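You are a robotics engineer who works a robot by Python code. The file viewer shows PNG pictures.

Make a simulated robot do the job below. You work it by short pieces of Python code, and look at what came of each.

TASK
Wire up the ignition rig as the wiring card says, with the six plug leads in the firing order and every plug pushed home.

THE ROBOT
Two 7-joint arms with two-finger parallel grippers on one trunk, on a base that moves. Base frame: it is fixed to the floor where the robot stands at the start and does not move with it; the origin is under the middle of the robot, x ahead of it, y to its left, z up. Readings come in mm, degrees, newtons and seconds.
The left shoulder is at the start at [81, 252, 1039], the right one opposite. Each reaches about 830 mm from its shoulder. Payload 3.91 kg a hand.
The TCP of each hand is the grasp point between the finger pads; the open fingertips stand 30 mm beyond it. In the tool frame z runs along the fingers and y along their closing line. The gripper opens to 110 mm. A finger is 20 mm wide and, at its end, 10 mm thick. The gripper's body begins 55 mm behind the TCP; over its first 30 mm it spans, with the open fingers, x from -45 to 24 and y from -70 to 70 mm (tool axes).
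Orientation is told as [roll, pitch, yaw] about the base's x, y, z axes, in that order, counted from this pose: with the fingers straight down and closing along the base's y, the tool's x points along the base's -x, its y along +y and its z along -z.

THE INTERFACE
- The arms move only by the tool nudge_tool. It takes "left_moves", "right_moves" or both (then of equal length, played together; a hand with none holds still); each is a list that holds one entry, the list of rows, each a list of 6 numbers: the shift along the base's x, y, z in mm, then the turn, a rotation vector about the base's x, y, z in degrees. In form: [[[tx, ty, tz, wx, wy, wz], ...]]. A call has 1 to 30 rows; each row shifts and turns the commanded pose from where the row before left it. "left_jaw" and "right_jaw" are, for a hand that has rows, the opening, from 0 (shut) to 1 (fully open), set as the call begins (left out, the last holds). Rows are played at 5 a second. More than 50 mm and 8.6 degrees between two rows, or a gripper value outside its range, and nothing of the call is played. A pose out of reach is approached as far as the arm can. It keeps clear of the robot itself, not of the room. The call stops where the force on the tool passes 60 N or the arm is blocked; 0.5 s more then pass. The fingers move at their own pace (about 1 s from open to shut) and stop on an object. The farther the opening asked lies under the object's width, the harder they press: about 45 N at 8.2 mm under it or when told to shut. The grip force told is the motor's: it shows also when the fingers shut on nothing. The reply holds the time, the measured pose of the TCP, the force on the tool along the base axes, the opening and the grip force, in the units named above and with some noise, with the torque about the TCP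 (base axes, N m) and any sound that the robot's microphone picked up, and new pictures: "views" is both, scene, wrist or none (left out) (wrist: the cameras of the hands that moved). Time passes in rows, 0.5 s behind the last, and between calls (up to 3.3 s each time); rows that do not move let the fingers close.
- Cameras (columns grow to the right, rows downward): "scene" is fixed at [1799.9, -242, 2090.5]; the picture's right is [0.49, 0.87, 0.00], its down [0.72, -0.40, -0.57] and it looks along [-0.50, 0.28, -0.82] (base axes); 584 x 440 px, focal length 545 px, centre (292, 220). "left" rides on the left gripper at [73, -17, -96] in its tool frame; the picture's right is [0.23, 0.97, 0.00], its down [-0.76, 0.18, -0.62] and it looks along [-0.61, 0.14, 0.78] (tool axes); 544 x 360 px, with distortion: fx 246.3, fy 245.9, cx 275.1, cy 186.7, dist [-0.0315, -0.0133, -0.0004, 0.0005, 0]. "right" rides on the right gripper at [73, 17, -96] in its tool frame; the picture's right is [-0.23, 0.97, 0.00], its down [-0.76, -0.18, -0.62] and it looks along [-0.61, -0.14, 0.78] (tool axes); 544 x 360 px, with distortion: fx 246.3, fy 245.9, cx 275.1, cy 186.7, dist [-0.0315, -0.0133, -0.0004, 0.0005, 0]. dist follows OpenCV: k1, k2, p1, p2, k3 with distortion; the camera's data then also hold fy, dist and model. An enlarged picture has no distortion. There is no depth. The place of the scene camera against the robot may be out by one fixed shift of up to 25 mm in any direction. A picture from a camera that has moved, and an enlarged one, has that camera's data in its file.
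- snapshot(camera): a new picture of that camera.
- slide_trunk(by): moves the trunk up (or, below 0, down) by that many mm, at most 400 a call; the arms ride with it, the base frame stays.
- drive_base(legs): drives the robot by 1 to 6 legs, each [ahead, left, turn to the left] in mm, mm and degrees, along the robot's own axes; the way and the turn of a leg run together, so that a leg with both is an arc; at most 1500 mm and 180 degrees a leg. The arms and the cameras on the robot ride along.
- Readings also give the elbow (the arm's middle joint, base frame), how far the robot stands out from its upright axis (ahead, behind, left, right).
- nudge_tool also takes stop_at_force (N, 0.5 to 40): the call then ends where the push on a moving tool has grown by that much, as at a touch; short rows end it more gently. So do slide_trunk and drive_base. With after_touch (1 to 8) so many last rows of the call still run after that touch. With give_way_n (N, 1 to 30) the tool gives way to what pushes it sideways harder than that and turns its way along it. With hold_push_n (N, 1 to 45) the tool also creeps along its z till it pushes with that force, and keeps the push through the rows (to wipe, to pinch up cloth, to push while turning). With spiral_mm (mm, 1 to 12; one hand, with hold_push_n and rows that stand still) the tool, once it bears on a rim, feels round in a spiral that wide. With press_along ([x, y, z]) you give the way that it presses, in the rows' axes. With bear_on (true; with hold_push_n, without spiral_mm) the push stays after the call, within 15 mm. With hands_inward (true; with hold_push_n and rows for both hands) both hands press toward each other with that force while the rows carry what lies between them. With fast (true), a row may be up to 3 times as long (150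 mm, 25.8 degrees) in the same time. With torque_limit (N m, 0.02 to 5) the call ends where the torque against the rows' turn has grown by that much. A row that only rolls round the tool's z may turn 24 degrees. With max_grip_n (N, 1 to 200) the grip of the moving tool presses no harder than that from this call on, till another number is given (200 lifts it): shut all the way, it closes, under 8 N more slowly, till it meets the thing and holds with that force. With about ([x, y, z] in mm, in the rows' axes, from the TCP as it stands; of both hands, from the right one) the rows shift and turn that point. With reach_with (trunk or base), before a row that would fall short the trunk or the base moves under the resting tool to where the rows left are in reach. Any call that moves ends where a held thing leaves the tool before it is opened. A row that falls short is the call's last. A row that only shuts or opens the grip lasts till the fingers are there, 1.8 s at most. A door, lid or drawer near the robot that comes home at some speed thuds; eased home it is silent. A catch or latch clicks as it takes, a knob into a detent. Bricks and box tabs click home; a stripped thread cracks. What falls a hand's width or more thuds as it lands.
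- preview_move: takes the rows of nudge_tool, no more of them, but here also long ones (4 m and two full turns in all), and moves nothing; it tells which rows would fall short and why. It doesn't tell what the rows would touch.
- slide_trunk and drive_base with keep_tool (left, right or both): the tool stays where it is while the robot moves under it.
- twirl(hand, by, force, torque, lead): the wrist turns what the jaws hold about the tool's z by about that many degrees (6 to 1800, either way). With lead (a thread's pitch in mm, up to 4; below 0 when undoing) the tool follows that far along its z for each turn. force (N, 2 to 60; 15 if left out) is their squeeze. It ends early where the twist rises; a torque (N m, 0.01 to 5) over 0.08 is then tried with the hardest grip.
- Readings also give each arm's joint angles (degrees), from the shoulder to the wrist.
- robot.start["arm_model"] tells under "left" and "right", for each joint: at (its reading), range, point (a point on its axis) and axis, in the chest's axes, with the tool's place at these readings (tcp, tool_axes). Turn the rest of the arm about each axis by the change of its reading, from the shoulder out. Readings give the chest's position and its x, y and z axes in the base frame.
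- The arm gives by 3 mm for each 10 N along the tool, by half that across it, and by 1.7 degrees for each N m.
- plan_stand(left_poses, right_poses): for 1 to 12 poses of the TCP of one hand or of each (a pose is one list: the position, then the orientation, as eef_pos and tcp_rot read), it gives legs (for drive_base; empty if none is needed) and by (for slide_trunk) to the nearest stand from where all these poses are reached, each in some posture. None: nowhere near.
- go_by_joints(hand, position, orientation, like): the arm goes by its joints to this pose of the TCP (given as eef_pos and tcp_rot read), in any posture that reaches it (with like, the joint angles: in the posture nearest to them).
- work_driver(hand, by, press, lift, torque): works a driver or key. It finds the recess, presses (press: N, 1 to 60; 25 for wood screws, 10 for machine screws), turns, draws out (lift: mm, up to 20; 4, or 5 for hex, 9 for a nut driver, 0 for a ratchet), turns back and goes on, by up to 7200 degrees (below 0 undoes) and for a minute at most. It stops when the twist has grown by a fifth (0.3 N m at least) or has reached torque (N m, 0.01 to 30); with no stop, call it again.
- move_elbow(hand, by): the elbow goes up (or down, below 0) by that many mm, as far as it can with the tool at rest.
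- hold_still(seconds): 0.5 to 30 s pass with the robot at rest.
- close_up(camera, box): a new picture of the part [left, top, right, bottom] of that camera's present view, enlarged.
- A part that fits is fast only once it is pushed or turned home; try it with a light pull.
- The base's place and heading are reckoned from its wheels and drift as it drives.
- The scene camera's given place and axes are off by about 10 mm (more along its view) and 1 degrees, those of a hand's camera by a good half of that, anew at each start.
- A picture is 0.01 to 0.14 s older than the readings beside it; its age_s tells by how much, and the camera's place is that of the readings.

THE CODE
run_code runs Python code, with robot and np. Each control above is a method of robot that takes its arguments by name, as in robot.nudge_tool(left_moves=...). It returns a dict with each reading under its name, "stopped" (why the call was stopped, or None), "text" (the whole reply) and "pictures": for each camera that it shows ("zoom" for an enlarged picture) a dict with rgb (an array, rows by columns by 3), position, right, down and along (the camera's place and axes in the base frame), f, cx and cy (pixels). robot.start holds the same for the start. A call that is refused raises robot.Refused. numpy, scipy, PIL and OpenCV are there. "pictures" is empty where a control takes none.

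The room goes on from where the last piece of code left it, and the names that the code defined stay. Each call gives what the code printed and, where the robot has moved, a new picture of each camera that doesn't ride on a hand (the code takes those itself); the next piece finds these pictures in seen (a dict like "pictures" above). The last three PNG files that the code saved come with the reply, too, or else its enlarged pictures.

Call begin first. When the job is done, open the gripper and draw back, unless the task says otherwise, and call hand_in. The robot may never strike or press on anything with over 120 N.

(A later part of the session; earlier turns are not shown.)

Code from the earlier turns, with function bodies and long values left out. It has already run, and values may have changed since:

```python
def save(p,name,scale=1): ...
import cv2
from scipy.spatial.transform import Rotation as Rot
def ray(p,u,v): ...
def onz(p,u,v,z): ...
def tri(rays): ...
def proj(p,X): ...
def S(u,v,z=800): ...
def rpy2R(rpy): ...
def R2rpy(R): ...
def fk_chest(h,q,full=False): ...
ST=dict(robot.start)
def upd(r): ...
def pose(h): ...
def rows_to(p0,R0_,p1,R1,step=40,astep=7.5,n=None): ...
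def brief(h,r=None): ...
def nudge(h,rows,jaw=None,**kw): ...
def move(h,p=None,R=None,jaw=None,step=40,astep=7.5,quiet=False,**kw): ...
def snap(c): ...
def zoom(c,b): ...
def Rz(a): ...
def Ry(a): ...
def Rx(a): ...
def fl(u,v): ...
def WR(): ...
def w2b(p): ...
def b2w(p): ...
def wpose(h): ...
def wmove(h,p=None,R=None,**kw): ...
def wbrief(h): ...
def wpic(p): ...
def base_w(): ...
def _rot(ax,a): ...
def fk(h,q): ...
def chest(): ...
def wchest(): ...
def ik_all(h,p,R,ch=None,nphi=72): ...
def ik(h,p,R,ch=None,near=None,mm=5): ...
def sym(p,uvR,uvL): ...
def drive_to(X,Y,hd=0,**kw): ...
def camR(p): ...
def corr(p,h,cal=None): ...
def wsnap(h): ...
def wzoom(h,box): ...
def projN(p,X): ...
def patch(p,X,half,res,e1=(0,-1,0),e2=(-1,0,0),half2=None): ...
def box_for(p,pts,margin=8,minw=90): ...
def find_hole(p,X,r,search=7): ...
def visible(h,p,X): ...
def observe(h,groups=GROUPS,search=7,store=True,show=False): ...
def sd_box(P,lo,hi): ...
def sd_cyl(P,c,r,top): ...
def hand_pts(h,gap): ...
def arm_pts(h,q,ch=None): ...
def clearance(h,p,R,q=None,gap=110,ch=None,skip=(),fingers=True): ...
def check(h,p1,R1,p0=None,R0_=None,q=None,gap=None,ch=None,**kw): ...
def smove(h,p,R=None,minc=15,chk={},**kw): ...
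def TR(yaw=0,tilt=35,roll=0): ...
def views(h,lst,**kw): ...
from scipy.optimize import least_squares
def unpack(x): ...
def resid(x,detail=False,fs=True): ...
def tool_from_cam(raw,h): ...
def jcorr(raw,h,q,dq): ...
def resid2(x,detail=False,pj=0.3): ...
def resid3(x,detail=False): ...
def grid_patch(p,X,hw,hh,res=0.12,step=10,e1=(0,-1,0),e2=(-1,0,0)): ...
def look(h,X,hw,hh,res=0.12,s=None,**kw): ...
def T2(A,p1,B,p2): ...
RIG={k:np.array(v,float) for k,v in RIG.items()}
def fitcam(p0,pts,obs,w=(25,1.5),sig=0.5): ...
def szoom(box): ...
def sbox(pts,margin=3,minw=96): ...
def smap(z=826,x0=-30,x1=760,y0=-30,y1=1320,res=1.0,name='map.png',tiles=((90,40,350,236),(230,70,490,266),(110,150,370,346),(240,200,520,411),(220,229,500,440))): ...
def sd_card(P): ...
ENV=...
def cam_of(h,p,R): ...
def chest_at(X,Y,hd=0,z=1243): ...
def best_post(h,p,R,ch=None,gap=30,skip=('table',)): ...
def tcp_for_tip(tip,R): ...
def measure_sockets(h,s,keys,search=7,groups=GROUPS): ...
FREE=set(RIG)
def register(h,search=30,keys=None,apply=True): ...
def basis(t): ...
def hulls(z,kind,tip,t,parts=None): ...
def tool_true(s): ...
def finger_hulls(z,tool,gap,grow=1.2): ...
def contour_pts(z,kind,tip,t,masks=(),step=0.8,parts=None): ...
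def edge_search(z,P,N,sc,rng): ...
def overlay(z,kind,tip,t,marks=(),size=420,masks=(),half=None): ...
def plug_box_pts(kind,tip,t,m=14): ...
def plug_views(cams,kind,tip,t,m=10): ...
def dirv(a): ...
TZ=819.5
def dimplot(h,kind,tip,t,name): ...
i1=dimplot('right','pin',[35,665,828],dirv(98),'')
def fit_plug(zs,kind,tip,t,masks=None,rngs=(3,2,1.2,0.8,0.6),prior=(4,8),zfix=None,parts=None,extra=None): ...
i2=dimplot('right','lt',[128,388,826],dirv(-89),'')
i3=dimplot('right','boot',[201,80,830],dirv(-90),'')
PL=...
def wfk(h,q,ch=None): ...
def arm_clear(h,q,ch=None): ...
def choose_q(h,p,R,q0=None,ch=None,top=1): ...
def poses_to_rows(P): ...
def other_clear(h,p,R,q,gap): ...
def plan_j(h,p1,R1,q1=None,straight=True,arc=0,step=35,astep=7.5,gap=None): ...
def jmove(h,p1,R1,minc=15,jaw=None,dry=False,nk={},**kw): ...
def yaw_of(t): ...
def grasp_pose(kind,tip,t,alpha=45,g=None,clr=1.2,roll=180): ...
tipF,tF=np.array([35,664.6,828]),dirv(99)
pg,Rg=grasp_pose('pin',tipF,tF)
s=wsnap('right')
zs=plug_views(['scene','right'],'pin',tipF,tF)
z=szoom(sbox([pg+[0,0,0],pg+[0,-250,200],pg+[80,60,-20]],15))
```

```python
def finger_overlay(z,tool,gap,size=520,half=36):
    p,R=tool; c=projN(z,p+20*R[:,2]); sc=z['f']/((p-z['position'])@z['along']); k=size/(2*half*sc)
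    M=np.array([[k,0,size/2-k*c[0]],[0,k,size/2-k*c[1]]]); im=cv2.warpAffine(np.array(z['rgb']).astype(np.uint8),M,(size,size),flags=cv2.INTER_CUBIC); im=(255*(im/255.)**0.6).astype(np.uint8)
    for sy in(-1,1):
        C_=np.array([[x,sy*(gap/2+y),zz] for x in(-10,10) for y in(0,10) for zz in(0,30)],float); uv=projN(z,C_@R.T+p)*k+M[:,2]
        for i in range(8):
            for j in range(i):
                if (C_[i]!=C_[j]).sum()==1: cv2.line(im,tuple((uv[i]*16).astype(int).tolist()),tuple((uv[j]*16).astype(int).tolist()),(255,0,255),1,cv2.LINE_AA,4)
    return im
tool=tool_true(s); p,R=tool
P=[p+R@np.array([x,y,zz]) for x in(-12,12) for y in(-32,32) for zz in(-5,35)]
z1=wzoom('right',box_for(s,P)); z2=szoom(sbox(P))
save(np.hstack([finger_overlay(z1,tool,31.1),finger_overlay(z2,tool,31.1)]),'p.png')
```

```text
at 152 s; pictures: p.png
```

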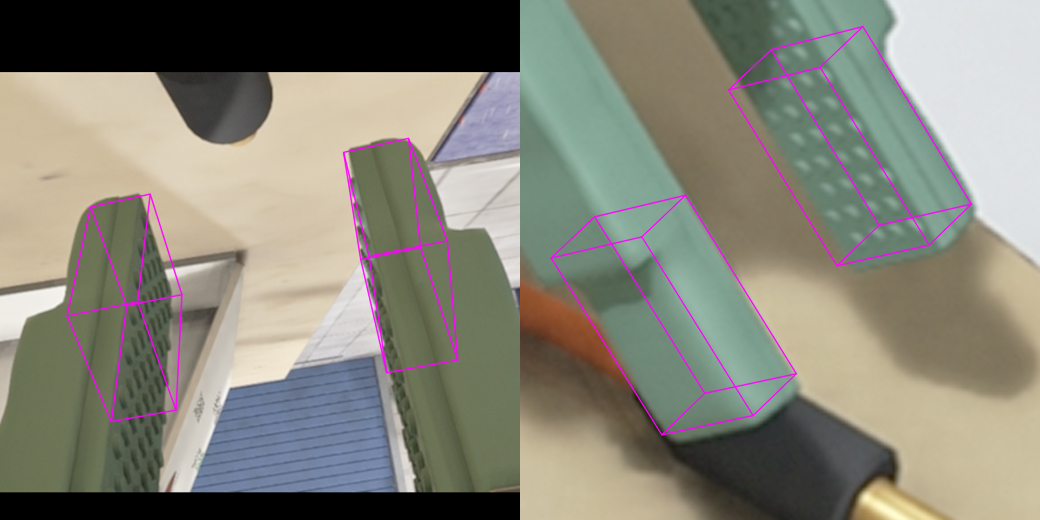

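```python
def wrows(h,d,n=1,w=(0,0,0)):
    d=WR()@np.array(d,float)/n; w=WR()@np.array(w,float)/n; return [[float(x) for x in np.r_[d,w]] for _ in range(n)]
def tool(h): return tool_true(wsnap(h))
def wF(h): return WR().T@np.array(ST[h+'_force'])
p,R=tool('right'); d=pg+[1.5,0,5]-p
nudge('right',wrows('right',d,2)); print(tool('right')[0]-pg)
r=nudge('right',wrows('right',[0,0,-9],9),stop_at_force=3); print(r['text']); 
p,R=tool('right'); print(p-pg, 'lowest corner',(p+R@np.array([10,0,30]))[2])
```

```text
[0.61 2.01 2.4 ]
clock: 154.3
left_eef_pos: [1196.3, 379.5, 1270.1]
left_tcp_rot: [13.4, 32.8, 110.1]
left_force: [0.2, -0.2, -0.3]
left_ft_torque: [-0.04, 0.01, -0.04]
left_finger_gap: 109.8
left_grasp_force: 0.1
left_joint angles: [130.5, 61.4, -86.2, 124.1, 91.7, -81.9, -112.1]
left_elbow: [1422.1, 682.0, 1328.9]
right_eef_pos: [893.2, 452.0, 847.3]
right_tcp_rot: [-0.1, -45.0, 22.5]
right_force: [-0.2, -0.8, 0.5]
right_ft_torque: [0.0, 0.0, -0.03]
right_finger_gap: 31.1
right_grasp_force: 0.0
right_joint angles: [66.9, 42.4, -98.1, 115.4, -104.4, 33.3, 146.0]
right_elbow: [478.7, 403.0, 1082.2]
right joints allow a turn about the tool's z of: [30.0, -360.0]
trunk travel left (down, up): [-494.0, 21.0]
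robot x, y, heading: [863.8, 734.9, -76.7]
stands out: [452.0, 280.0, 596.0, 522.0]
chest position: [865.1, 737.0, 1243.7]
chest axes: [[0.2273, -0.9505, -0.2118], [0.9726, 0.2325, 0.0], [0.0492, -0.206, 0.9773]]
stopped in row 7 (right hand): the force on the tool changed by as much as was asked; the commanded pose now lies on the row's line, as far along as the tool got
[ 0.09  0.71 -2.2 ] lowest corner 818.458422802898
at 154 s; pictures: scene
```

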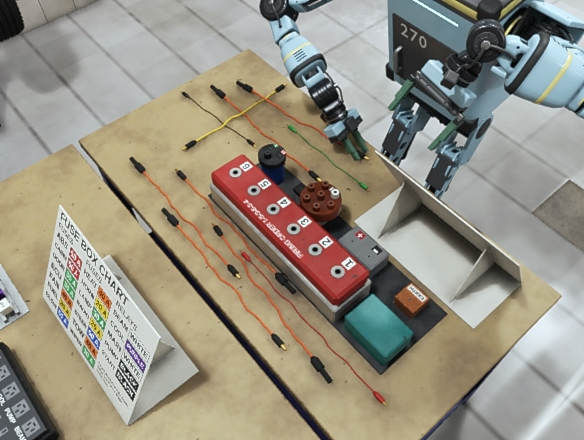

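```python
nudge('right',wrows('right',[0,0,0.6]))
r=nudge('right',[[0]*6]*2,jaw=0.0); wbrief('right')
p,R=tool('right'); HELD={}
HELD['right']=dict(kind='pin',tip=R.T@(tipF-p),t=R.T@tF); print(HELD)
nudge('right',wrows('right',[0,0,60],3)); upd(robot.hold_still(seconds=0.5)); wbrief('right')
def held_w(h,tl=None):
    p,R=tl or tool(h); H=HELD[h]; return p+R@H['tip'],R@H['t']
def fit_held(h,cams=('scene',),rngs=(3,2,1.2,.8,.6),name='p.png',marks=(),update=True,prior=(3,6),half=None):
    s=wsnap(h); tl=tool_true(s); H=HELD[h]; tip,t=held_w(h,tl); gap=ST[h+'_finger_gap']
    cams=list(cams)+[h]; zs=plug_views(cams,H['kind'],tip,t); masks=[finger_hulls(z,tl,gap) for z in zs]
    tp,tt,info=fit_plug(zs,H['kind'],tip,t,masks,rngs=rngs,prior=prior)
    p,R=tl; nt,ntt=R.T@(tp-p),R.T@tt
    print('held',h,'tip',nt,'t',ntt*100,'d',nt-H['tip'],'W tip',tp,'tilt',np.degrees(tt[:2]),info)
    if update: H['tip'],H['t']=nt,ntt
    save(np.hstack([overlay(z,H['kind'],tp,tt,marks,masks=m,half=half) for z,m in zip(zs,masks)]),name); return tp,tt
fit_held('right')
z=szoom(sbox([[0,80,820],[250,700,820],[0,700,1000]],15)); save(z,'z.png',1.5)
```

```text
right W [ 44.88 617.93 849.7 ] z [-0.11, 0.7, -0.71] x [0.11, -0.7, -0.71] F [0.31 0.03 0.  ] gap 15.0 g 44.6 q [67, 42, -98, 116, -104, 33, 146] elb [  -4.  203. 1082.] stop None
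{'right': {'kind': 'pin', 'tip': array([-19.22,  -0.25,  48.94]), 't': array([-0.71, -0.  ,  0.71])}}
right W [ 45.32 618.04 909.5 ] z [-0.11, 0.7, -0.71] x [0.11, -0.7, -0.71] F [ 0.32 -0.8  -0.3 ] gap 15.0 g 44.8 q [71, 45, -94, 123, -104, 39, 152] elb [   1.  193. 1106.] stop None
held right tip [-19.26   0.9   49.  ] t [-72.15   3.01  69.17] d [-0.05  1.15  0.06] W tip [ 36.68 667.3  888.32] tilt [-10.73  56.27] [(66, 56), (50, 28)]
at 157 s; pictures: scene, p.png, z.png
```

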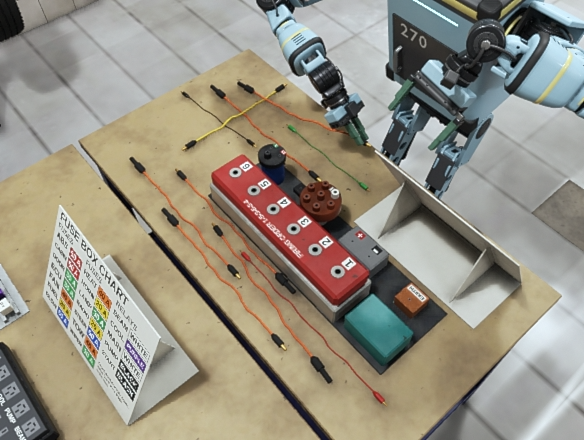

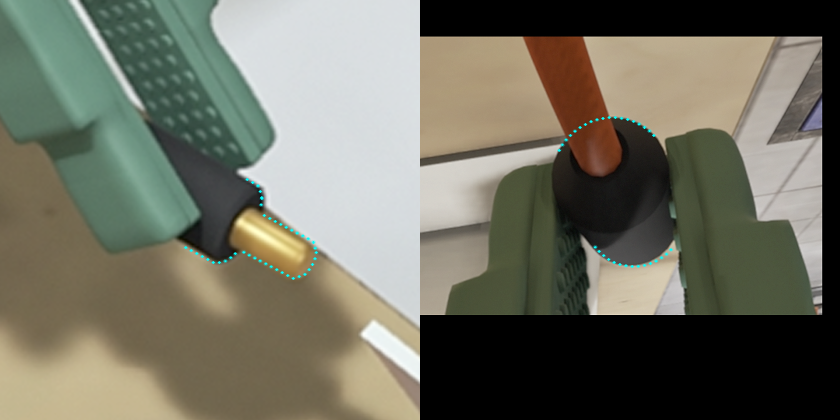

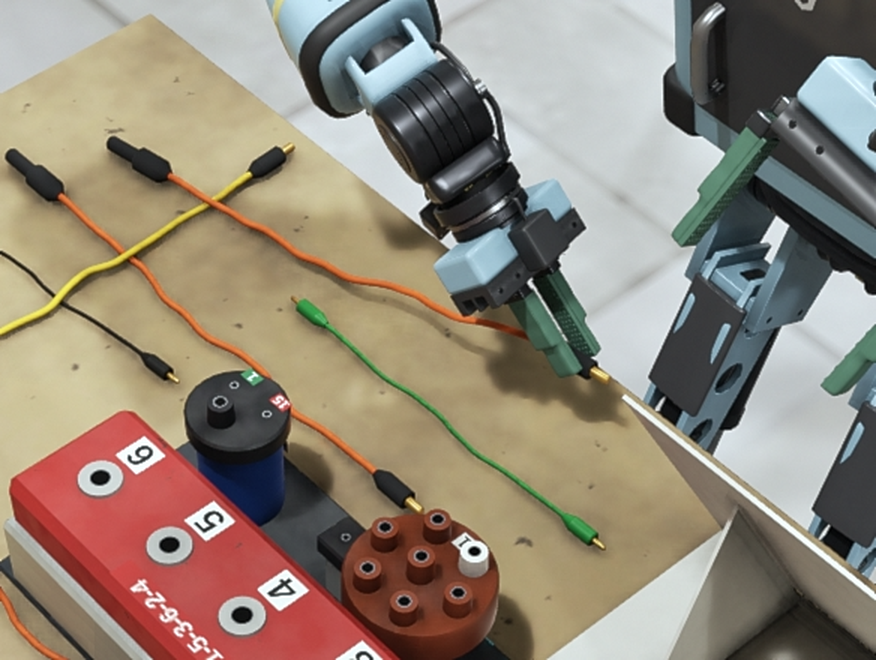

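```python
def ins_pose(h,tipW,yaw,t=(0,0,-1)):
    H=HELD[h]; a=H['t']/np.linalg.norm(H['t']); f=np.array([0,0,1.])-a*a[2]; f/=np.linalg.norm(f)
    t=np.array(t,float); t/=np.linalg.norm(t); n=dirv(yaw); n=n-t*(n@t); n/=np.linalg.norm(n)
    R=np.c_[t,n,np.cross(t,n)]@np.c_[a,f,np.cross(a,f)].T
    return np.array(tipW,float)-R@H['tip'],R
smove('right',[110,600,990],minc=10)
p1,R1=ins_pose('right',[200,660,985],45)
jmove('right',p1,R1,astep=6)
upd(robot.hold_still(seconds=1))
z=szoom(sbox([[0,80,820],[350,800,820],[0,700,1100],[100,300,1100]],15)); save(z,'z.png',1.7)
s=wsnap('right'); save(s,'a.png',2); s=wsnap('left'); save(s,'b.png',2)
```

```text
right W [109.71 600.08 987.9 ] z [-0.11, 0.7, -0.71] x [0.11, -0.7, -0.71] F [ 1.15 -0.79 -0.3 ] gap 15.0 g 44.9 q [81, 47, -87, 119, -84, 47, 143] elb [  12.  183. 1152.] stop None
right W [ 184.73  645.07 1034.4 ] z [0.51, 0.51, -0.7] x [0.52, 0.46, 0.72] F [ 0.41  0.   -0.3 ] gap 15.0 g 44.8 q [100, 34, -102, 125, -141, 54, 68] elb [  73.  240. 1226.] stop None
at 166 s; pictures: scene, z.png, a.png, b.png
```

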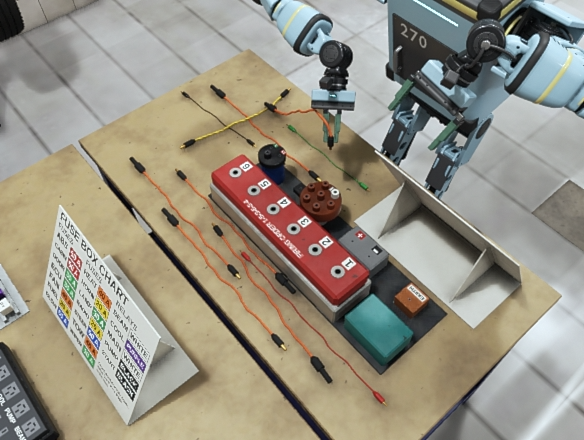

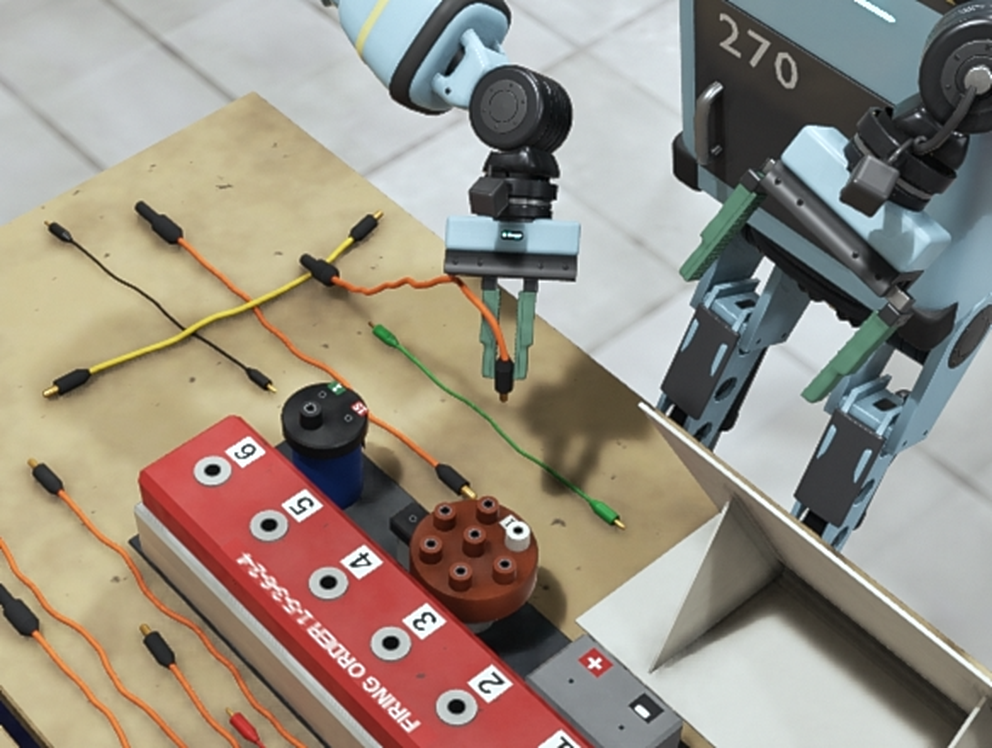

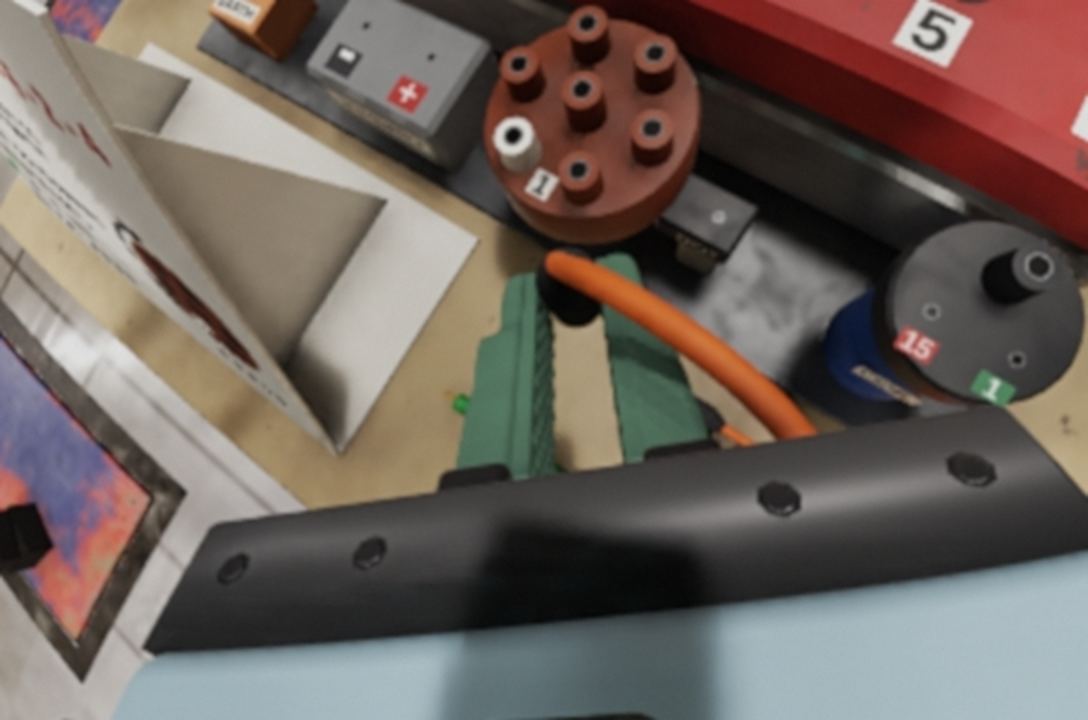

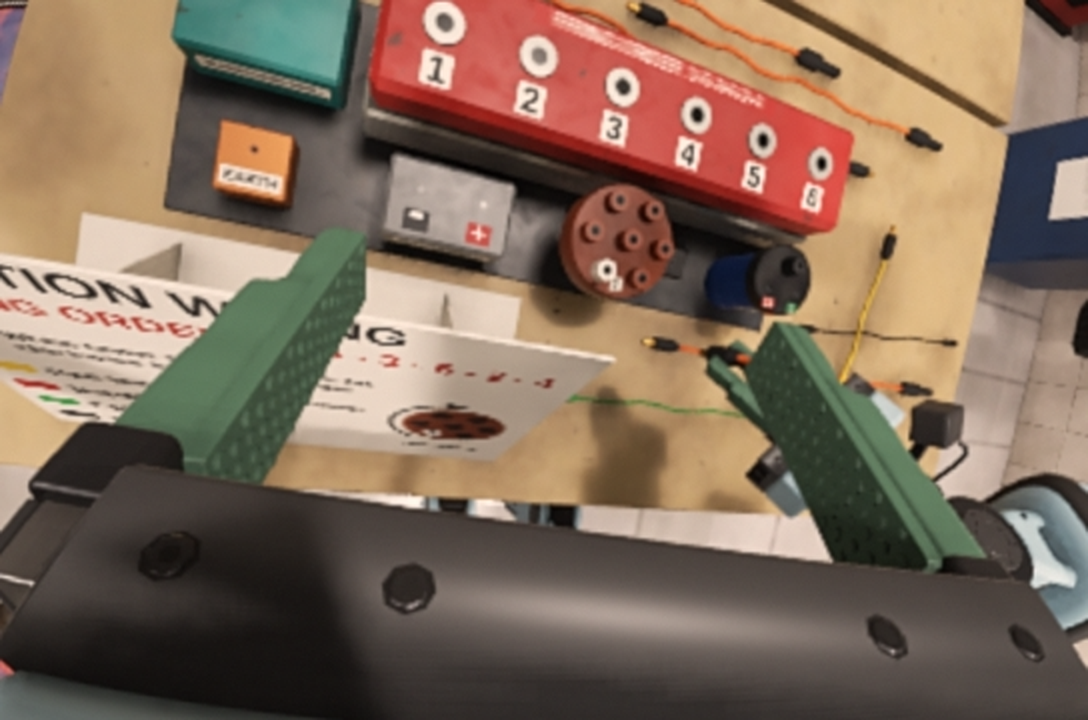

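```python
FIX={}
def cam_fix(h,s,keys=None,search=4,near=None,verbose=True):
    keys=set(FREE if keys is None else keys)
    if near is not None: keys={k for k in keys if np.linalg.norm(RIG[k]-near)<260}
    ks,pts,obs=measure_sockets(h,s,keys,search)
    if len(ks)==0: print('no fix',h); return np.zeros(6)
    q,x,e=fitcam(s,pts,obs,w=(1.2,0.12),sig=0.1)
    if verbose: print('fix',h,ks,x,'res',np.abs(e).max().round(2))
    return x
def apply_fix(z,x):
    q=dict(z); q['position']=z['position']+x[:3]; q['right'],q['down'],q['along']=(Rot.from_rotvec(np.radians(x[3:])).as_matrix()@camR(z)).T; return q
def fit_held(h,cams=('scene',),rngs=(2.5,1.6,1.0,.7,.6),name='p.png',marks=(),update=True,prior=(2,4),half=None,fix=False,own=True):
    s=wsnap(h); tl=tool_true(s); H=HELD[h]; gap=ST[h+'_finger_gap']; tip,t=held_w(h,tl); cams=list(cams)+([h] if own else []); fx={}
    if fix:
        for c in cams:
            if c!='scene': fx[c]=cam_fix(c,s if c==h else wsnap(c),near=tip)
    if h in fx:
        x=fx[h]; dR=Rot.from_rotvec(np.radians(x[3:])).as_matrix(); tl=(s['position']+x[:3]+dR@(tl[0]-s['position']),dR@tl[1]); tip,t=held_w(h,tl)
    zs=plug_views(cams,H['kind'],tip,t); zs=[apply_fix(z,fx[c]) if c in fx else z for c,z in zip(cams,zs)]
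    masks=[finger_hulls(z,tl,gap,2.0) for z in zs]; p,R=tl
    tp,tt,info=fit_plug(zs,H['kind'],tip,t,masks,rngs=rngs,prior=prior,extra=lambda c,t_:np.array([np.degrees(t_@R[:,1])/1.0]))
    nt,ntt=R.T@(tp-p),R.T@tt
    print('held',h,'tip',nt,'t',ntt*100,'d',nt-H['tip'],'| W tip',tp,'tilt',np.degrees(tt[:2]),info)
    if update: H['tip'],H['t']=nt,ntt
    save(np.hstack([overlay(z,H['kind'],tp,tt,marks,masks=m,half=half) for z,m in zip(zs,masks)]),name); return tp,tt
p1,R1=ins_pose('right',RIG['t3']+[0,0,35],45); smove('right',p1,R1,minc=10)
p1,R1=ins_pose('right',RIG['t3']+[0,0,7],45); smove('right',p1,R1,minc=10); upd(robot.hold_still(seconds=1))
tp,tt=fit_held('right',('scene','left'),fix=True,marks=[RIG['t3']]); print(tp-RIG['t3'])
save(wsnap('right'),'a.png',2)
```

```text
right W [ 309.17  735.48 1022.1 ] z [0.51, 0.52, -0.69] x [0.51, 0.46, 0.72] F [ 0.13 -0.34 -0.7 ] gap 15.0 g 45.1 q [101, 14, -103, 89, -126, 40, 52] elb [ 109.  356. 1224.] stop None
right W [311.31 732.81 997.6 ] z [0.51, 0.51, -0.69] x [0.52, 0.46, 0.72] F [ 1.07 -0.25 -0.6 ] gap 15.0 g 45.4 q [98, 13, -104, 88, -130, 39, 54] elb [ 108.  355. 1208.] stop None
fix left ['w2', 'w3', 'w4', 'w5', 'w6', 'tC', 't1', 't4', 't5', 'sm'] [ 0.02  1.41 -0.49 -0.06  0.07 -0.14] res 0.15
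fix right ['w3', 'w4', 'tC', 'sp', 'sm'] [ 0.83  2.49 -0.39 -0.02 -0.1  -0.1 ] res 0.03
held right tip [-17.53  -0.56  47.43] t [-70.97  -1.11  70.44] d [ 1.74 -1.46 -1.57] | W tip [325.23 750.61 950.71] tilt [-0.7   2.47] [(53, 49), (15, 15), (46, 31)]
[-0.68  0.61  9.21]
at 169 s; pictures: scene, p.png, a.png
```

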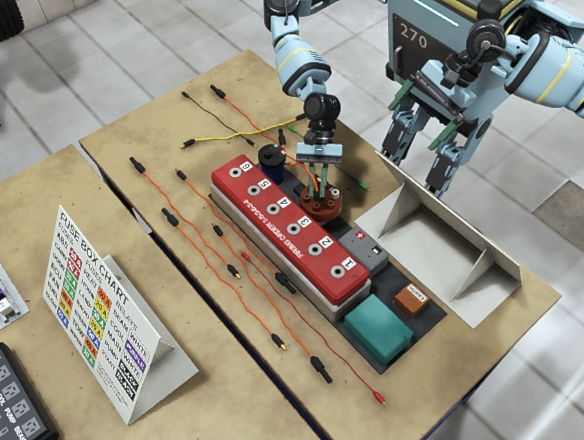

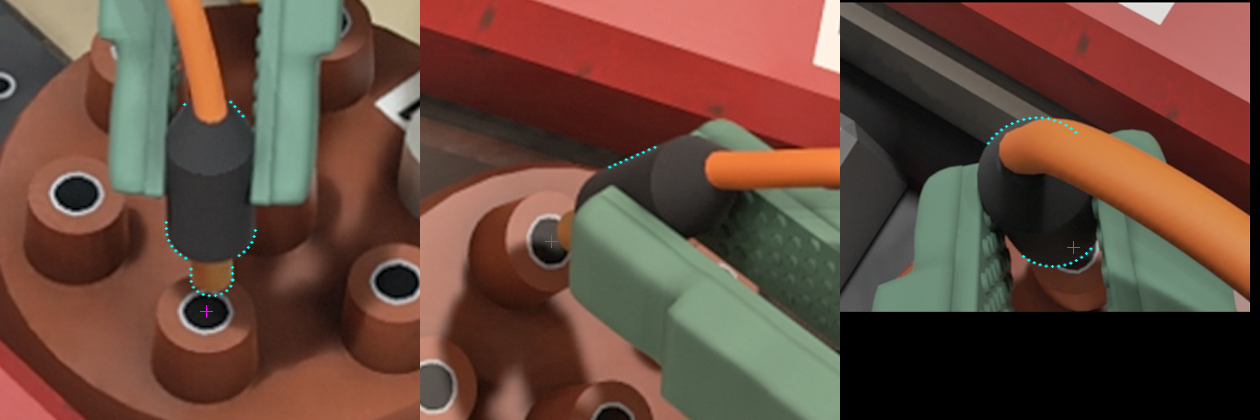

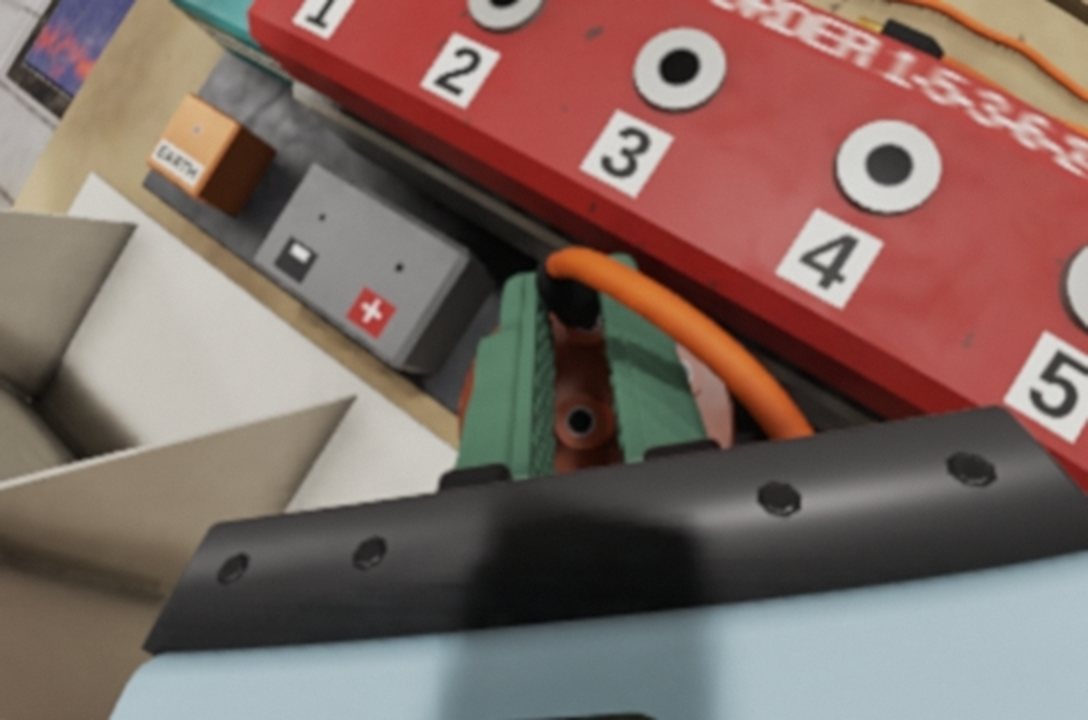

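```python
OFF={'right':np.zeros(3),'left':np.zeros(3)}
def tipnow(h):
    tp,tt=held_w(h); return tp+OFF[h],tt
def set_off(h,tp): OFF[h]=tp-held_w(h)[0]
def servo(h,target,t=(0,0,-1),tol=0.25,n=5,rot=True):
    for i in range(n):
        p,R=tool(h); tp,tt=held_w(h,(p,R)); tp=tp+OFF[h]; e=np.array(target,float)-tp; w=np.cross(tt,t); ang=np.degrees(np.linalg.norm(w))
        if np.linalg.norm(e[:2])<tol and abs(e[2])<0.8 and (ang<0.5 or not rot): break
        if not rot or ang<0.3: w=w*0
        dR=Rot.from_rotvec(w).as_matrix(); d=e+(tp-p)-dR@(tp-p); k=int(max(1,np.ceil(np.linalg.norm(d)/10),np.ceil(np.degrees(np.linalg.norm(w))/3)))
        r=nudge(h,wrows(h,d,k,np.degrees(w))+[[0]*6])
        if r['stopped']: print('stopped',r['stopped']); break
    tp,tt=tipnow(h); print('servo',i,'err',tp-target,'tilt',np.degrees(tt[:2]),'F',wF(h)); return tp
set_off('right',tp)
servo('right',RIG['t3']+[0,0,2.5])
tp,tt=fit_held('right',('scene','left'),fix=True,marks=[RIG['t3']]); print(tp-RIG['t3']); set_off('right',tp)
servo('right',RIG['t3']+[0,0,2.5])
r=nudge('right',wrows('right',[0,0,-20],20),stop_at_force=4); print(r['text'].split('\n')[-3:]); print(tipnow('right')[0]-RIG['t3'],wF('right'))
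```

```text
servo 4 err [-0.39  0.92 -0.55] tilt [ 0.07 -0.2 ] F [-0.39  0.5  -0.4 ]
fix left ['w2', 'w3', 'w4', 'w5', 'w6', 'tC', 't1', 't4', 't5', 'sm'] [ 0.    1.37 -0.51 -0.05  0.05 -0.14] res 0.15
fix right ['w3', 'w4', 'tC', 'sp', 'sm'] [ 1.48  0.68  0.07 -0.03 -0.07 -0.02] res 0.05
held right tip [-17.65  -0.44  47.08] t [-71.83  -1.43  69.56] d [-0.13  0.11 -0.35] | W tip [325.85 748.79 944.05] tilt [-0.51 -0.57] [(52, 49), (15, 15), (45, 28)]
[-0.06 -1.21  2.55]
servo 4 err [-2.3  -0.26  2.34] tilt [-0.09  0.13] F [-0.23 -0.97 -0.4 ]
['chest position: [865.2, 736.7, 1243.3]', 'chest axes: [[0.2272, -0.9502, -0.2134], [0.9726, 0.2325, 0.0], [0.0496, -0.2075, 0.977]]', "stopped in row 9 (right hand): the force on the tool changed by as much as was asked; the commanded pose now lies on the row's line, as far along as the tool got"]
[-2.13  0.77 -0.66] [-0.33  1.21  0.6 ]
at 177 s; pictures: scene, p.png
```

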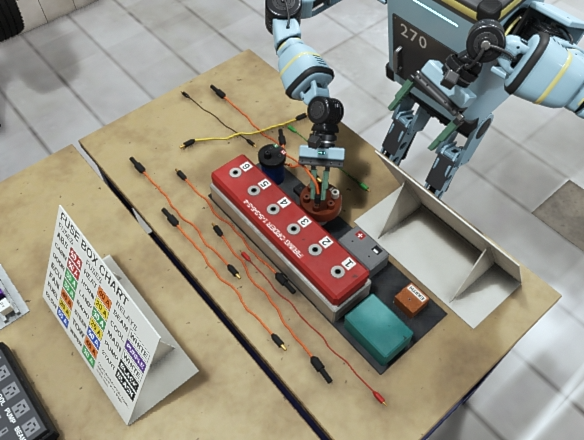

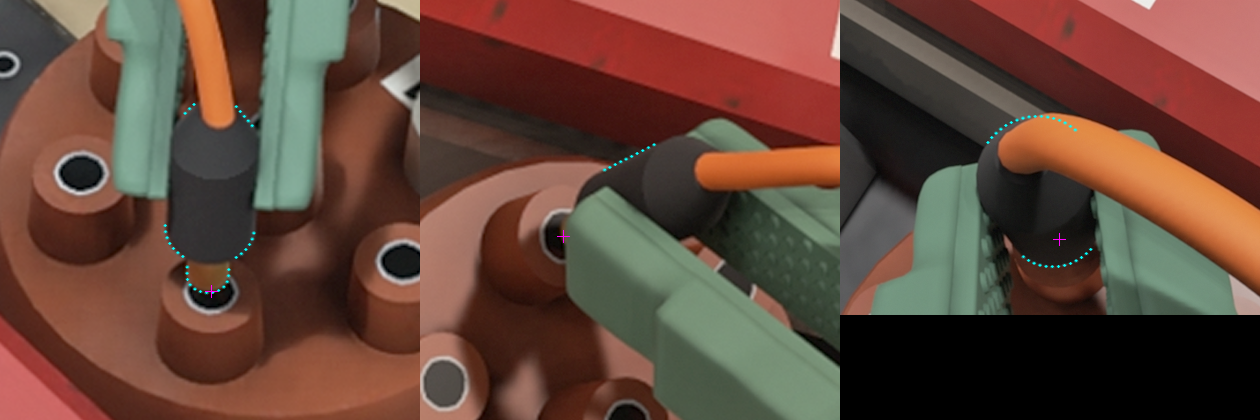

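```python
def cam_fix(h,s,keys=None,search=5,near=None,verbose=False):
    keys=set(FREE if keys is None else keys)
    if near is not None: keys={k for k in keys if np.linalg.norm(RIG[k]-near)<260}
    ks,pts,obs=measure_sockets(h,s,keys,search)
    if len(ks)==0: print('no fix',h); return np.zeros(6)
    q,x,e=fitcam(s,pts,obs,w=(1.5,0.12),sig=0.1)
    if verbose or len(ks)<3 or np.abs(e).max()>0.4: print('fix',h,ks,x,'res',np.abs(e).max().round(2))
    return x
tp,tt=fit_held('right',('scene',),fix=True,marks=[RIG['t3']]); print(tp-RIG['t3'])
for i in range(3):
    e=RIG['t3']+[0,0,2.5]-tp
    if i==0: nudge('right',wrows('right',[0,0,e[2]])); e[2]=0
    nudge('right',wrows('right',e)+[[0]*6]*2)
    tp,tt=fit_held('right',('scene',),fix=True,marks=[RIG['t3']]); print(tp-RIG['t3'])
```

```text
held right tip [-17.57  -0.37  47.29] t [-71.04  -0.36  70.38] d [0.08 0.08 0.2 ] | W tip [324.54 751.6  940.17] tilt [0.9  0.07] [(53, 50), (46, 29)]
[-1.37  1.6  -1.33]
held right tip [-17.57  -0.38  47.08] t [-71.67  -0.91  69.73] d [ 0.   -0.01 -0.21] | W tip [325.78 748.74 943.85] tilt [ 0.29 -0.05] [(54, 52), (45, 26)]
[-0.13 -1.26  2.35]
held right tip [-18.    -0.44  47.11] t [-72.14  -0.73  69.24] d [-0.43 -0.06  0.04] | W tip [325.39 750.24 944.62] tilt [ 0.03 -0.43] [(53, 51), (46, 28)]
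[-0.51  0.24  3.12]
held right tip [-18.51  -0.35  47.14] t [-72.46  -0.3   68.92] d [-0.51  0.09  0.02] | W tip [326.98 749.96 943.13] tilt [ 0.04 -0.76] [(53, 48), (45, 15)]
[ 1.07 -0.04  1.63]
at 180 s; pictures: scene, p.png
```

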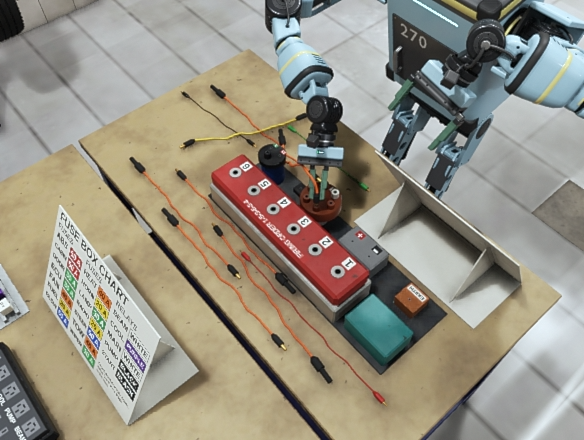

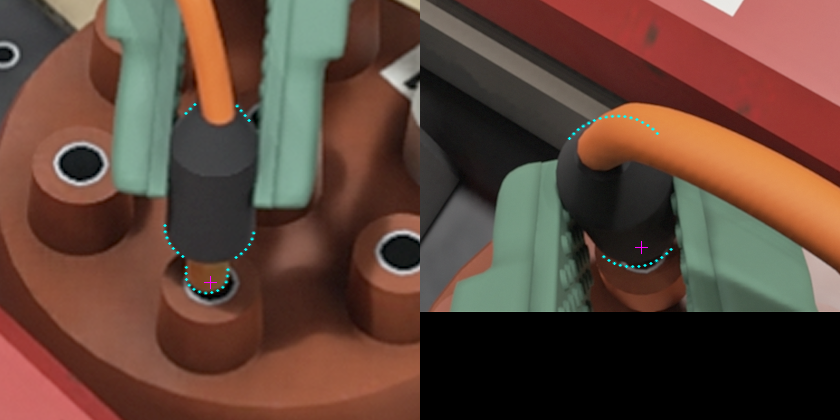

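```python
def truecam(h,keys):
    s=wsnap(h); x=cam_fix(h,s,keys); return s['position'],s['position']+x[:3]
ks=['w3','w4','tC']
for i in range(6):
    r=upd(robot.hold_still(seconds=0.6)) if i<3 else nudge('right',[[0]*6]*2); a_,b_=truecam('right',ks); print(r['clock'],'read',a_,'true',b_,'eef',wpose('right')[0],ST['right_joint angles'],ST['chest position'])
```

```text
180.5 read [ 301.66  714.56 1113.23] true [ 303.55  716.01 1113.36] eef [310.66 734.4  990.3 ] [97.7, 12.2, -104.3, 86.9, -131.5, 40.2, 54.3] [865.2, 736.7, 1243.4]
181.1 read [ 301.63  714.46 1113.23] true [ 303.64  716.01 1113.34] eef [310.76 734.38 990.3 ] [97.7, 12.2, -104.3, 86.9, -131.5, 40.2, 54.3] [865.2, 736.7, 1243.4]
181.7 read [ 301.63  714.46 1113.23] true [ 303.66  716.01 1113.35] eef [310.76 734.38 990.3 ] [97.7, 12.2, -104.3, 86.9, -131.5, 40.2, 54.3] [865.2, 736.7, 1243.3]
182.2 read [ 301.73  714.44 1113.23] true [ 303.64  715.99 1113.37] eef [310.76 734.38 990.3 ] [97.7, 12.2, -104.3, 86.9, -131.5, 40.2, 54.3] [865.2, 736.7, 1243.3]
182.7 read [ 301.73  714.44 1113.23] true [ 303.63  715.97 1113.37] eef [310.76 734.38 990.3 ] [97.7, 12.2, -104.3, 86.9, -131.5, 40.2, 54.3] [865.2, 736.7, 1243.3]
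183.2 read [ 301.63  714.46 1113.23] true [ 303.66  715.98 1113.34] eef [310.76 734.38 990.3 ] [97.7, 12.2, -104.3, 86.9, -131.5, 40.2, 54.3] [865.2, 736.7, 1243.3]
at 183 s; pictures: scene, 558_zoom.png, 561_zoom.png, 562_zoom.png
```

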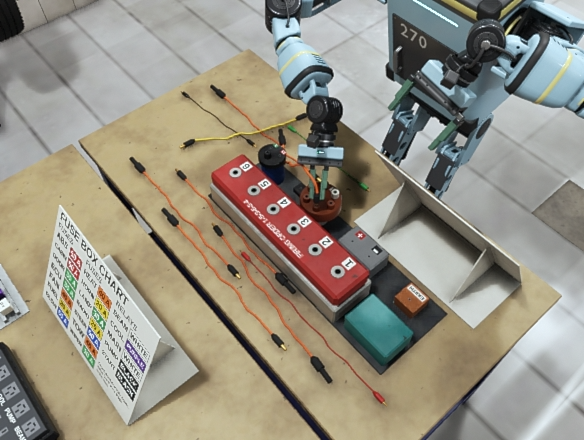

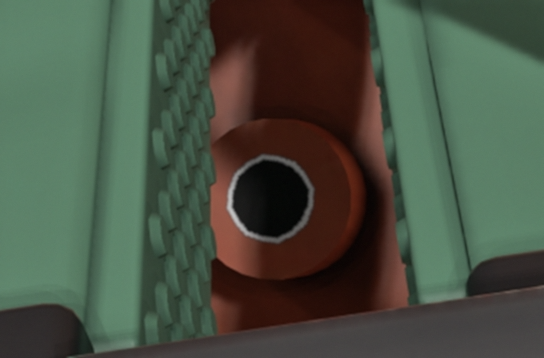

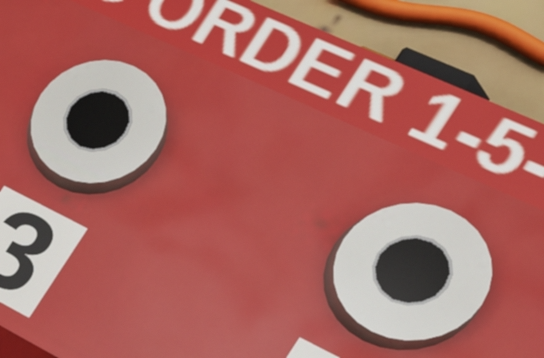

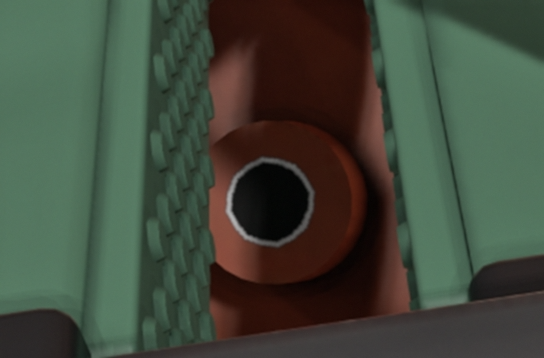

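```python
ks=['w3','w4']
a0,b0=truecam('right',ks); cum=np.zeros(3)
for d in [(0,0,3),(0.5,0,0),(0.5,0,0),(0.5,0,0),(-0.5,0,0),(-0.5,0,0),(-0.5,0,0),(0,0.5,0),(0,0.5,0),(0,0.5,0),(0,-0.5,0),(0,-0.5,0),(0,-0.5,0),(0,0,-1),(0,0,-1),(0,0,-1)]:
    nudge('right',wrows('right',d)+[[0]*6]); cum+=d; a_,b_=truecam('right',ks); print(cum,'read',a_-a0-cum,'true',b_-b0-cum,ST['right_joint angles'],ST['chest position'])
save(np.zeros((8,8,3)),'p.png')
```

```text
fix right ['w3', 'w4'] [ 2.    1.25  0.11  0.05 -0.03 -0.02] res 0.02
fix right ['w3', 'w4'] [ 1.9   1.2  -0.41  0.03 -0.02 -0.01] res 0.02
[0. 0. 3.] read [-0.49  0.53  1.01] true [-0.59  0.48  0.48] [98.0, 12.2, -104.1, 87.2, -131.2, 40.5, 54.2] [865.2, 736.7, 1243.4]
fix right ['w3', 'w4'] [ 1.99  1.18 -0.43  0.04 -0.03 -0.01] res 0.02
[0.5 0.  3. ] read [-0.82  0.38  1.1 ] true [-0.83  0.32  0.57] [98.0, 12.3, -104.1, 87.2, -131.2, 40.5, 54.2] [865.2, 736.7, 1243.3]
fix right ['w3', 'w4'] [ 1.87  1.89 -0.19  0.07 -0.03 -0.04] res 0.02
[1. 0. 3.] read [-0.74  0.26  0.79] true [-0.87  0.9   0.49] [98.0, 12.2, -104.1, 87.0, -131.1, 40.4, 54.0] [865.2, 736.7, 1243.3]
fix right ['w3', 'w4'] [ 2.51  0.72 -0.93  0.04 -0.02 -0.04] res 0.03
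[1.5 0.  3. ] read [-0.87  1.4   1.29] true [-0.36  0.86  0.25] [98.0, 12.1, -104.1, 86.8, -130.9, 40.3, 53.8] [865.2, 736.6, 1243.3]
fix right ['w3', 'w4'] [ 1.32  1.66  0.18  0.04 -0.03 -0.  ] res 0.01
[1. 0. 3.] read [0.46 0.48 0.2 ] true [-0.23  0.89  0.28] [98.0, 12.1, -104.1, 86.9, -131.0, 40.4, 54.0] [865.2, 736.6, 1243.3]
fix right ['w3', 'w4'] [ 2.    0.86 -0.27  0.04 -0.03 -0.03] res 0.02
[0.5 0.  3. ] read [-1.03  0.42  0.6 ] true [-1.03  0.03  0.21] [97.9, 12.2, -104.1, 87.1, -131.2, 40.5, 54.1] [865.2, 736.7, 1243.3]
fix right ['w3', 'w4'] [ 2.09  0.86 -0.37  0.04 -0.03 -0.03] res 0.02
[0. 0. 3.] read [-0.43  0.4   0.5 ] true [-0.34  0.    0.02] [97.9, 12.3, -104.1, 87.1, -131.2, 40.5, 54.1] [865.1, 736.7, 1243.4]
fix right ['w3', 'w4'] [ 1.23  1.07  0.34 -0.   -0.03  0.04] res 0.02
[0.  0.5 3. ] read [0.22 0.37 0.12] true [-0.55  0.18  0.35] [97.9, 12.2, -104.0, 87.2, -131.3, 40.6, 54.2] [865.2, 736.7, 1243.3]
fix right ['w3', 'w4'] [ 2.49  0.88 -0.73  0.01 -0.03  0.01] res 0.02
[0. 1. 3.] read [-0.55  1.4   1.21] true [-0.06  1.03  0.37] [97.9, 12.0, -104.0, 86.9, -131.2, 40.5, 54.1] [865.2, 736.7, 1243.3]
fix right ['w3', 'w4'] [ 2.51  0.88 -0.67  0.   -0.03  0.02] res 0.02
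[0.  1.5 3. ] read [-0.67  0.82  1.11] true [-0.17  0.45  0.32] [97.9, 12.0, -104.0, 86.9, -131.2, 40.5, 54.1] [865.2, 736.7, 1243.3]
fix right ['w3', 'w4'] [ 2.54  0.89 -0.81  0.01 -0.03  0.01] res 0.02
[0. 1. 3.] read [-0.6   1.21  1.21] true [-0.06  0.84  0.28] [97.9, 12.0, -104.0, 86.9, -131.2, 40.5, 54.1] [865.2, 736.7, 1243.3]
fix right ['w3', 'w4'] [ 2.21  1.44 -1.3   0.08 -0.02 -0.07] res 0.04
[0.  0.5 3. ] read [-0.96  0.24  1.6 ] true [-0.75  0.43  0.19] [97.9, 12.2, -104.0, 87.2, -131.3, 40.6, 54.2] [865.1, 736.7, 1243.4]
fix right ['w3', 'w4'] [ 2.04  1.67 -0.9   0.02 -0.02  0.02] res 0.02
[0. 0. 3.] read [-0.02 -0.09  0.9 ] true [ 0.02  0.33 -0.11] [97.9, 12.3, -104.0, 87.1, -131.2, 40.5, 54.0] [865.1, 736.6, 1243.3]
fix right ['w3', 'w4'] [ 2.37  0.79 -0.65  0.02 -0.03 -0.  ] res 0.02
[0. 0. 2.] read [-0.85 -0.11  0.8 ] true [-0.47 -0.58  0.05] [97.7, 12.4, -104.0, 87.3, -131.5, 40.5, 54.1] [865.1, 736.7, 1243.3]
fix right ['w3', 'w4'] [ 1.45  0.21 -0.7  -0.   -0.01  0.  ] res 0.01
[0. 0. 1.] read [-0.74  1.21  0.5 ] true [-1.29  0.17 -0.31] [97.6, 12.3, -104.0, 87.3, -131.7, 40.6, 54.3] [865.2, 736.7, 1243.3]
fix right ['w3', 'w4'] [ 1.88  0.74  0.04  0.01 -0.03  0.01] res 0.01
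[0. 0. 0.] read [-0.46  0.22 -0.1 ] true [-0.58 -0.3  -0.17] [97.5, 12.3, -104.1, 87.1, -131.7, 40.4, 54.1] [865.2, 736.7, 1243.3]
at 192 s; pictures: scene, p.png
```

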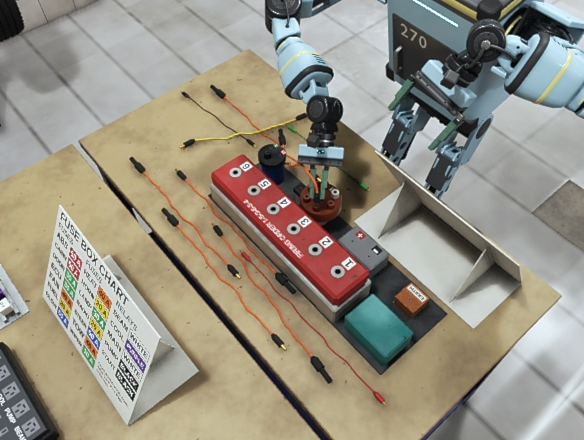

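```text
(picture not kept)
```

```python
def extra(r):
    t=r['text'].split('\n'); return [x for x in t if not x.split(':')[0].startswith(('clock','left_','right_','left joints','right joints','trunk','robot x','stands','chest'))]
def rep(h,r,sock=None):
    p,R=wpose(h); tp=p+R@HELD[h]['tip'] if h in HELD else p
    print('  tip',tp-(RIG[sock] if sock else 0),'F',wF(h),'M',WR().T@np.array(ST[h+'_ft_torque']),'gap',ST[h+'_finger_gap'],extra(r))
nudge('right',wrows('right',[-0.3,-0.2,0]))
r=nudge('right',wrows('right',[0,0,-20],20),stop_at_force=6); rep('right',r,'t3')
tp,tt=fit_held('right',('scene',),fix=True,marks=[RIG['t3']],update=False); print(tp-RIG['t3'])
```

```text
tip [-0.53 -0.93 -4.  ] F [-1.49 -1.5  -1.1 ] M [-0.12  0.09 -0.01] gap 15.0 ["stopped in row 10 (right hand): the force on the tool changed by as much as was asked; the commanded pose now lies on the row's line, as far along as the tool got"]
held right tip [-18.    -0.54  47.08] t [-72.34  -1.04  69.04] d [ 0.51 -0.19 -0.06] | W tip [325.45 749.71 937.1 ] tilt [-0.37 -0.65] [(53, 46), (46, 22)]
[-0.46 -0.29 -4.4 ]
at 195 s; pictures: scene, p.png
```

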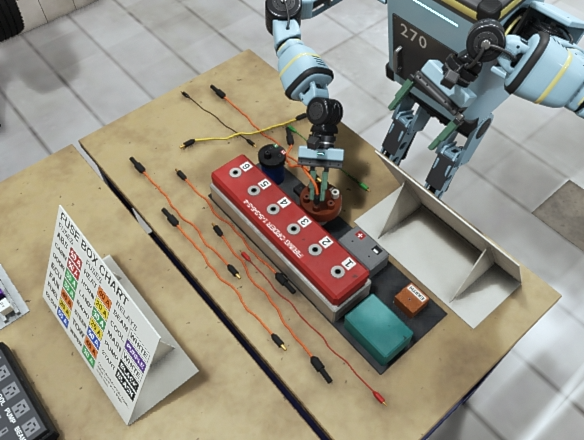

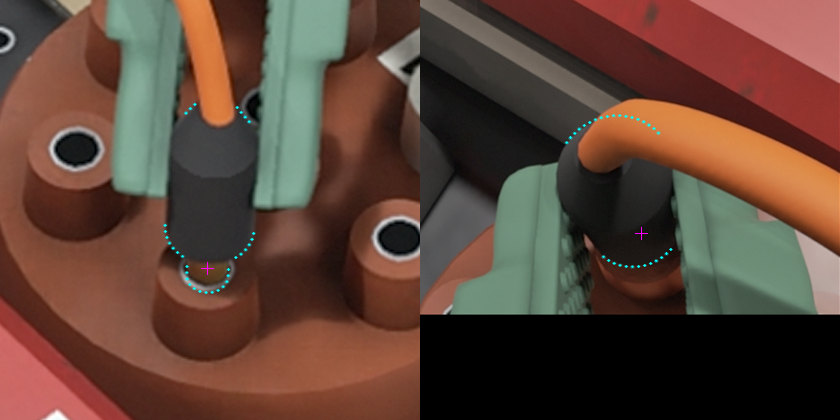

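```python
for i in range(9):
    r=nudge('right',wrows('right',[0,0,-2],2)+[[0]*6]*2); rep('right',r,'t3')
    if np.linalg.norm(wF('right'))>24: break
tp,tt=fit_held('right',('scene',),fix=True,marks=[RIG['t3']],update=False); print(tp-RIG['t3'])
```

```text
tip [-1.21 -1.06 -4.19] F [-0.93 -3.07  2.2 ] M [-0.09  0.01 -0.04] gap 15.0 []
  tip [-1.19 -0.6  -6.06] F [-0.76 -3.62  3.6 ] M [-0.07 -0.03 -0.03] gap 15.0 []
  tip [-0.92 -1.82 -6.8 ] F [-2.87 -3.43  3.  ] M [-0.12  0.1  -0.04] gap 15.0 []
  tip [-0.91 -2.4  -8.59] F [-3.05 -4.62  5.3 ] M [-0.12  0.08  0.01] gap 15.0 []
  tip [-1.38 -2.28 -8.52] F [-2.31 -3.25  6.5 ] M [-0.04 -0.02  0.01] gap 15.0 []
  tip [-1.36 -2.14 -8.94] F [-1.93 -2.52  8.2 ] M [-0.05 -0.03  0.  ] gap 15.0 []
  tip [ -1.67  -2.19 -10.61] F [-1.92 -3.76 12.9 ] M [-0.   -0.06  0.  ] gap 15.0 []
  tip [ -0.47  -1.77 -11.49] F [-3.1  -4.82 14.7 ] M [ 0.08 -0.1  -0.03] gap 15.0 []
  tip [ -0.07  -1.55 -15.17] F [-1.3  -2.47 10.8 ] M [ 0.06 -0.06 -0.03] gap 15.0 ['heard: snap']
held right tip [-19.    -0.21  47.58] t [-70.74   0.14  70.68] d [-0.49  0.14  0.44] | W tip [325.54 749.35 924.93] tilt [1.7  0.28] [(53, 31), (43, 29)]
[ -0.37  -0.65 -16.57]
at 203 s; pictures: scene, p.png
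```

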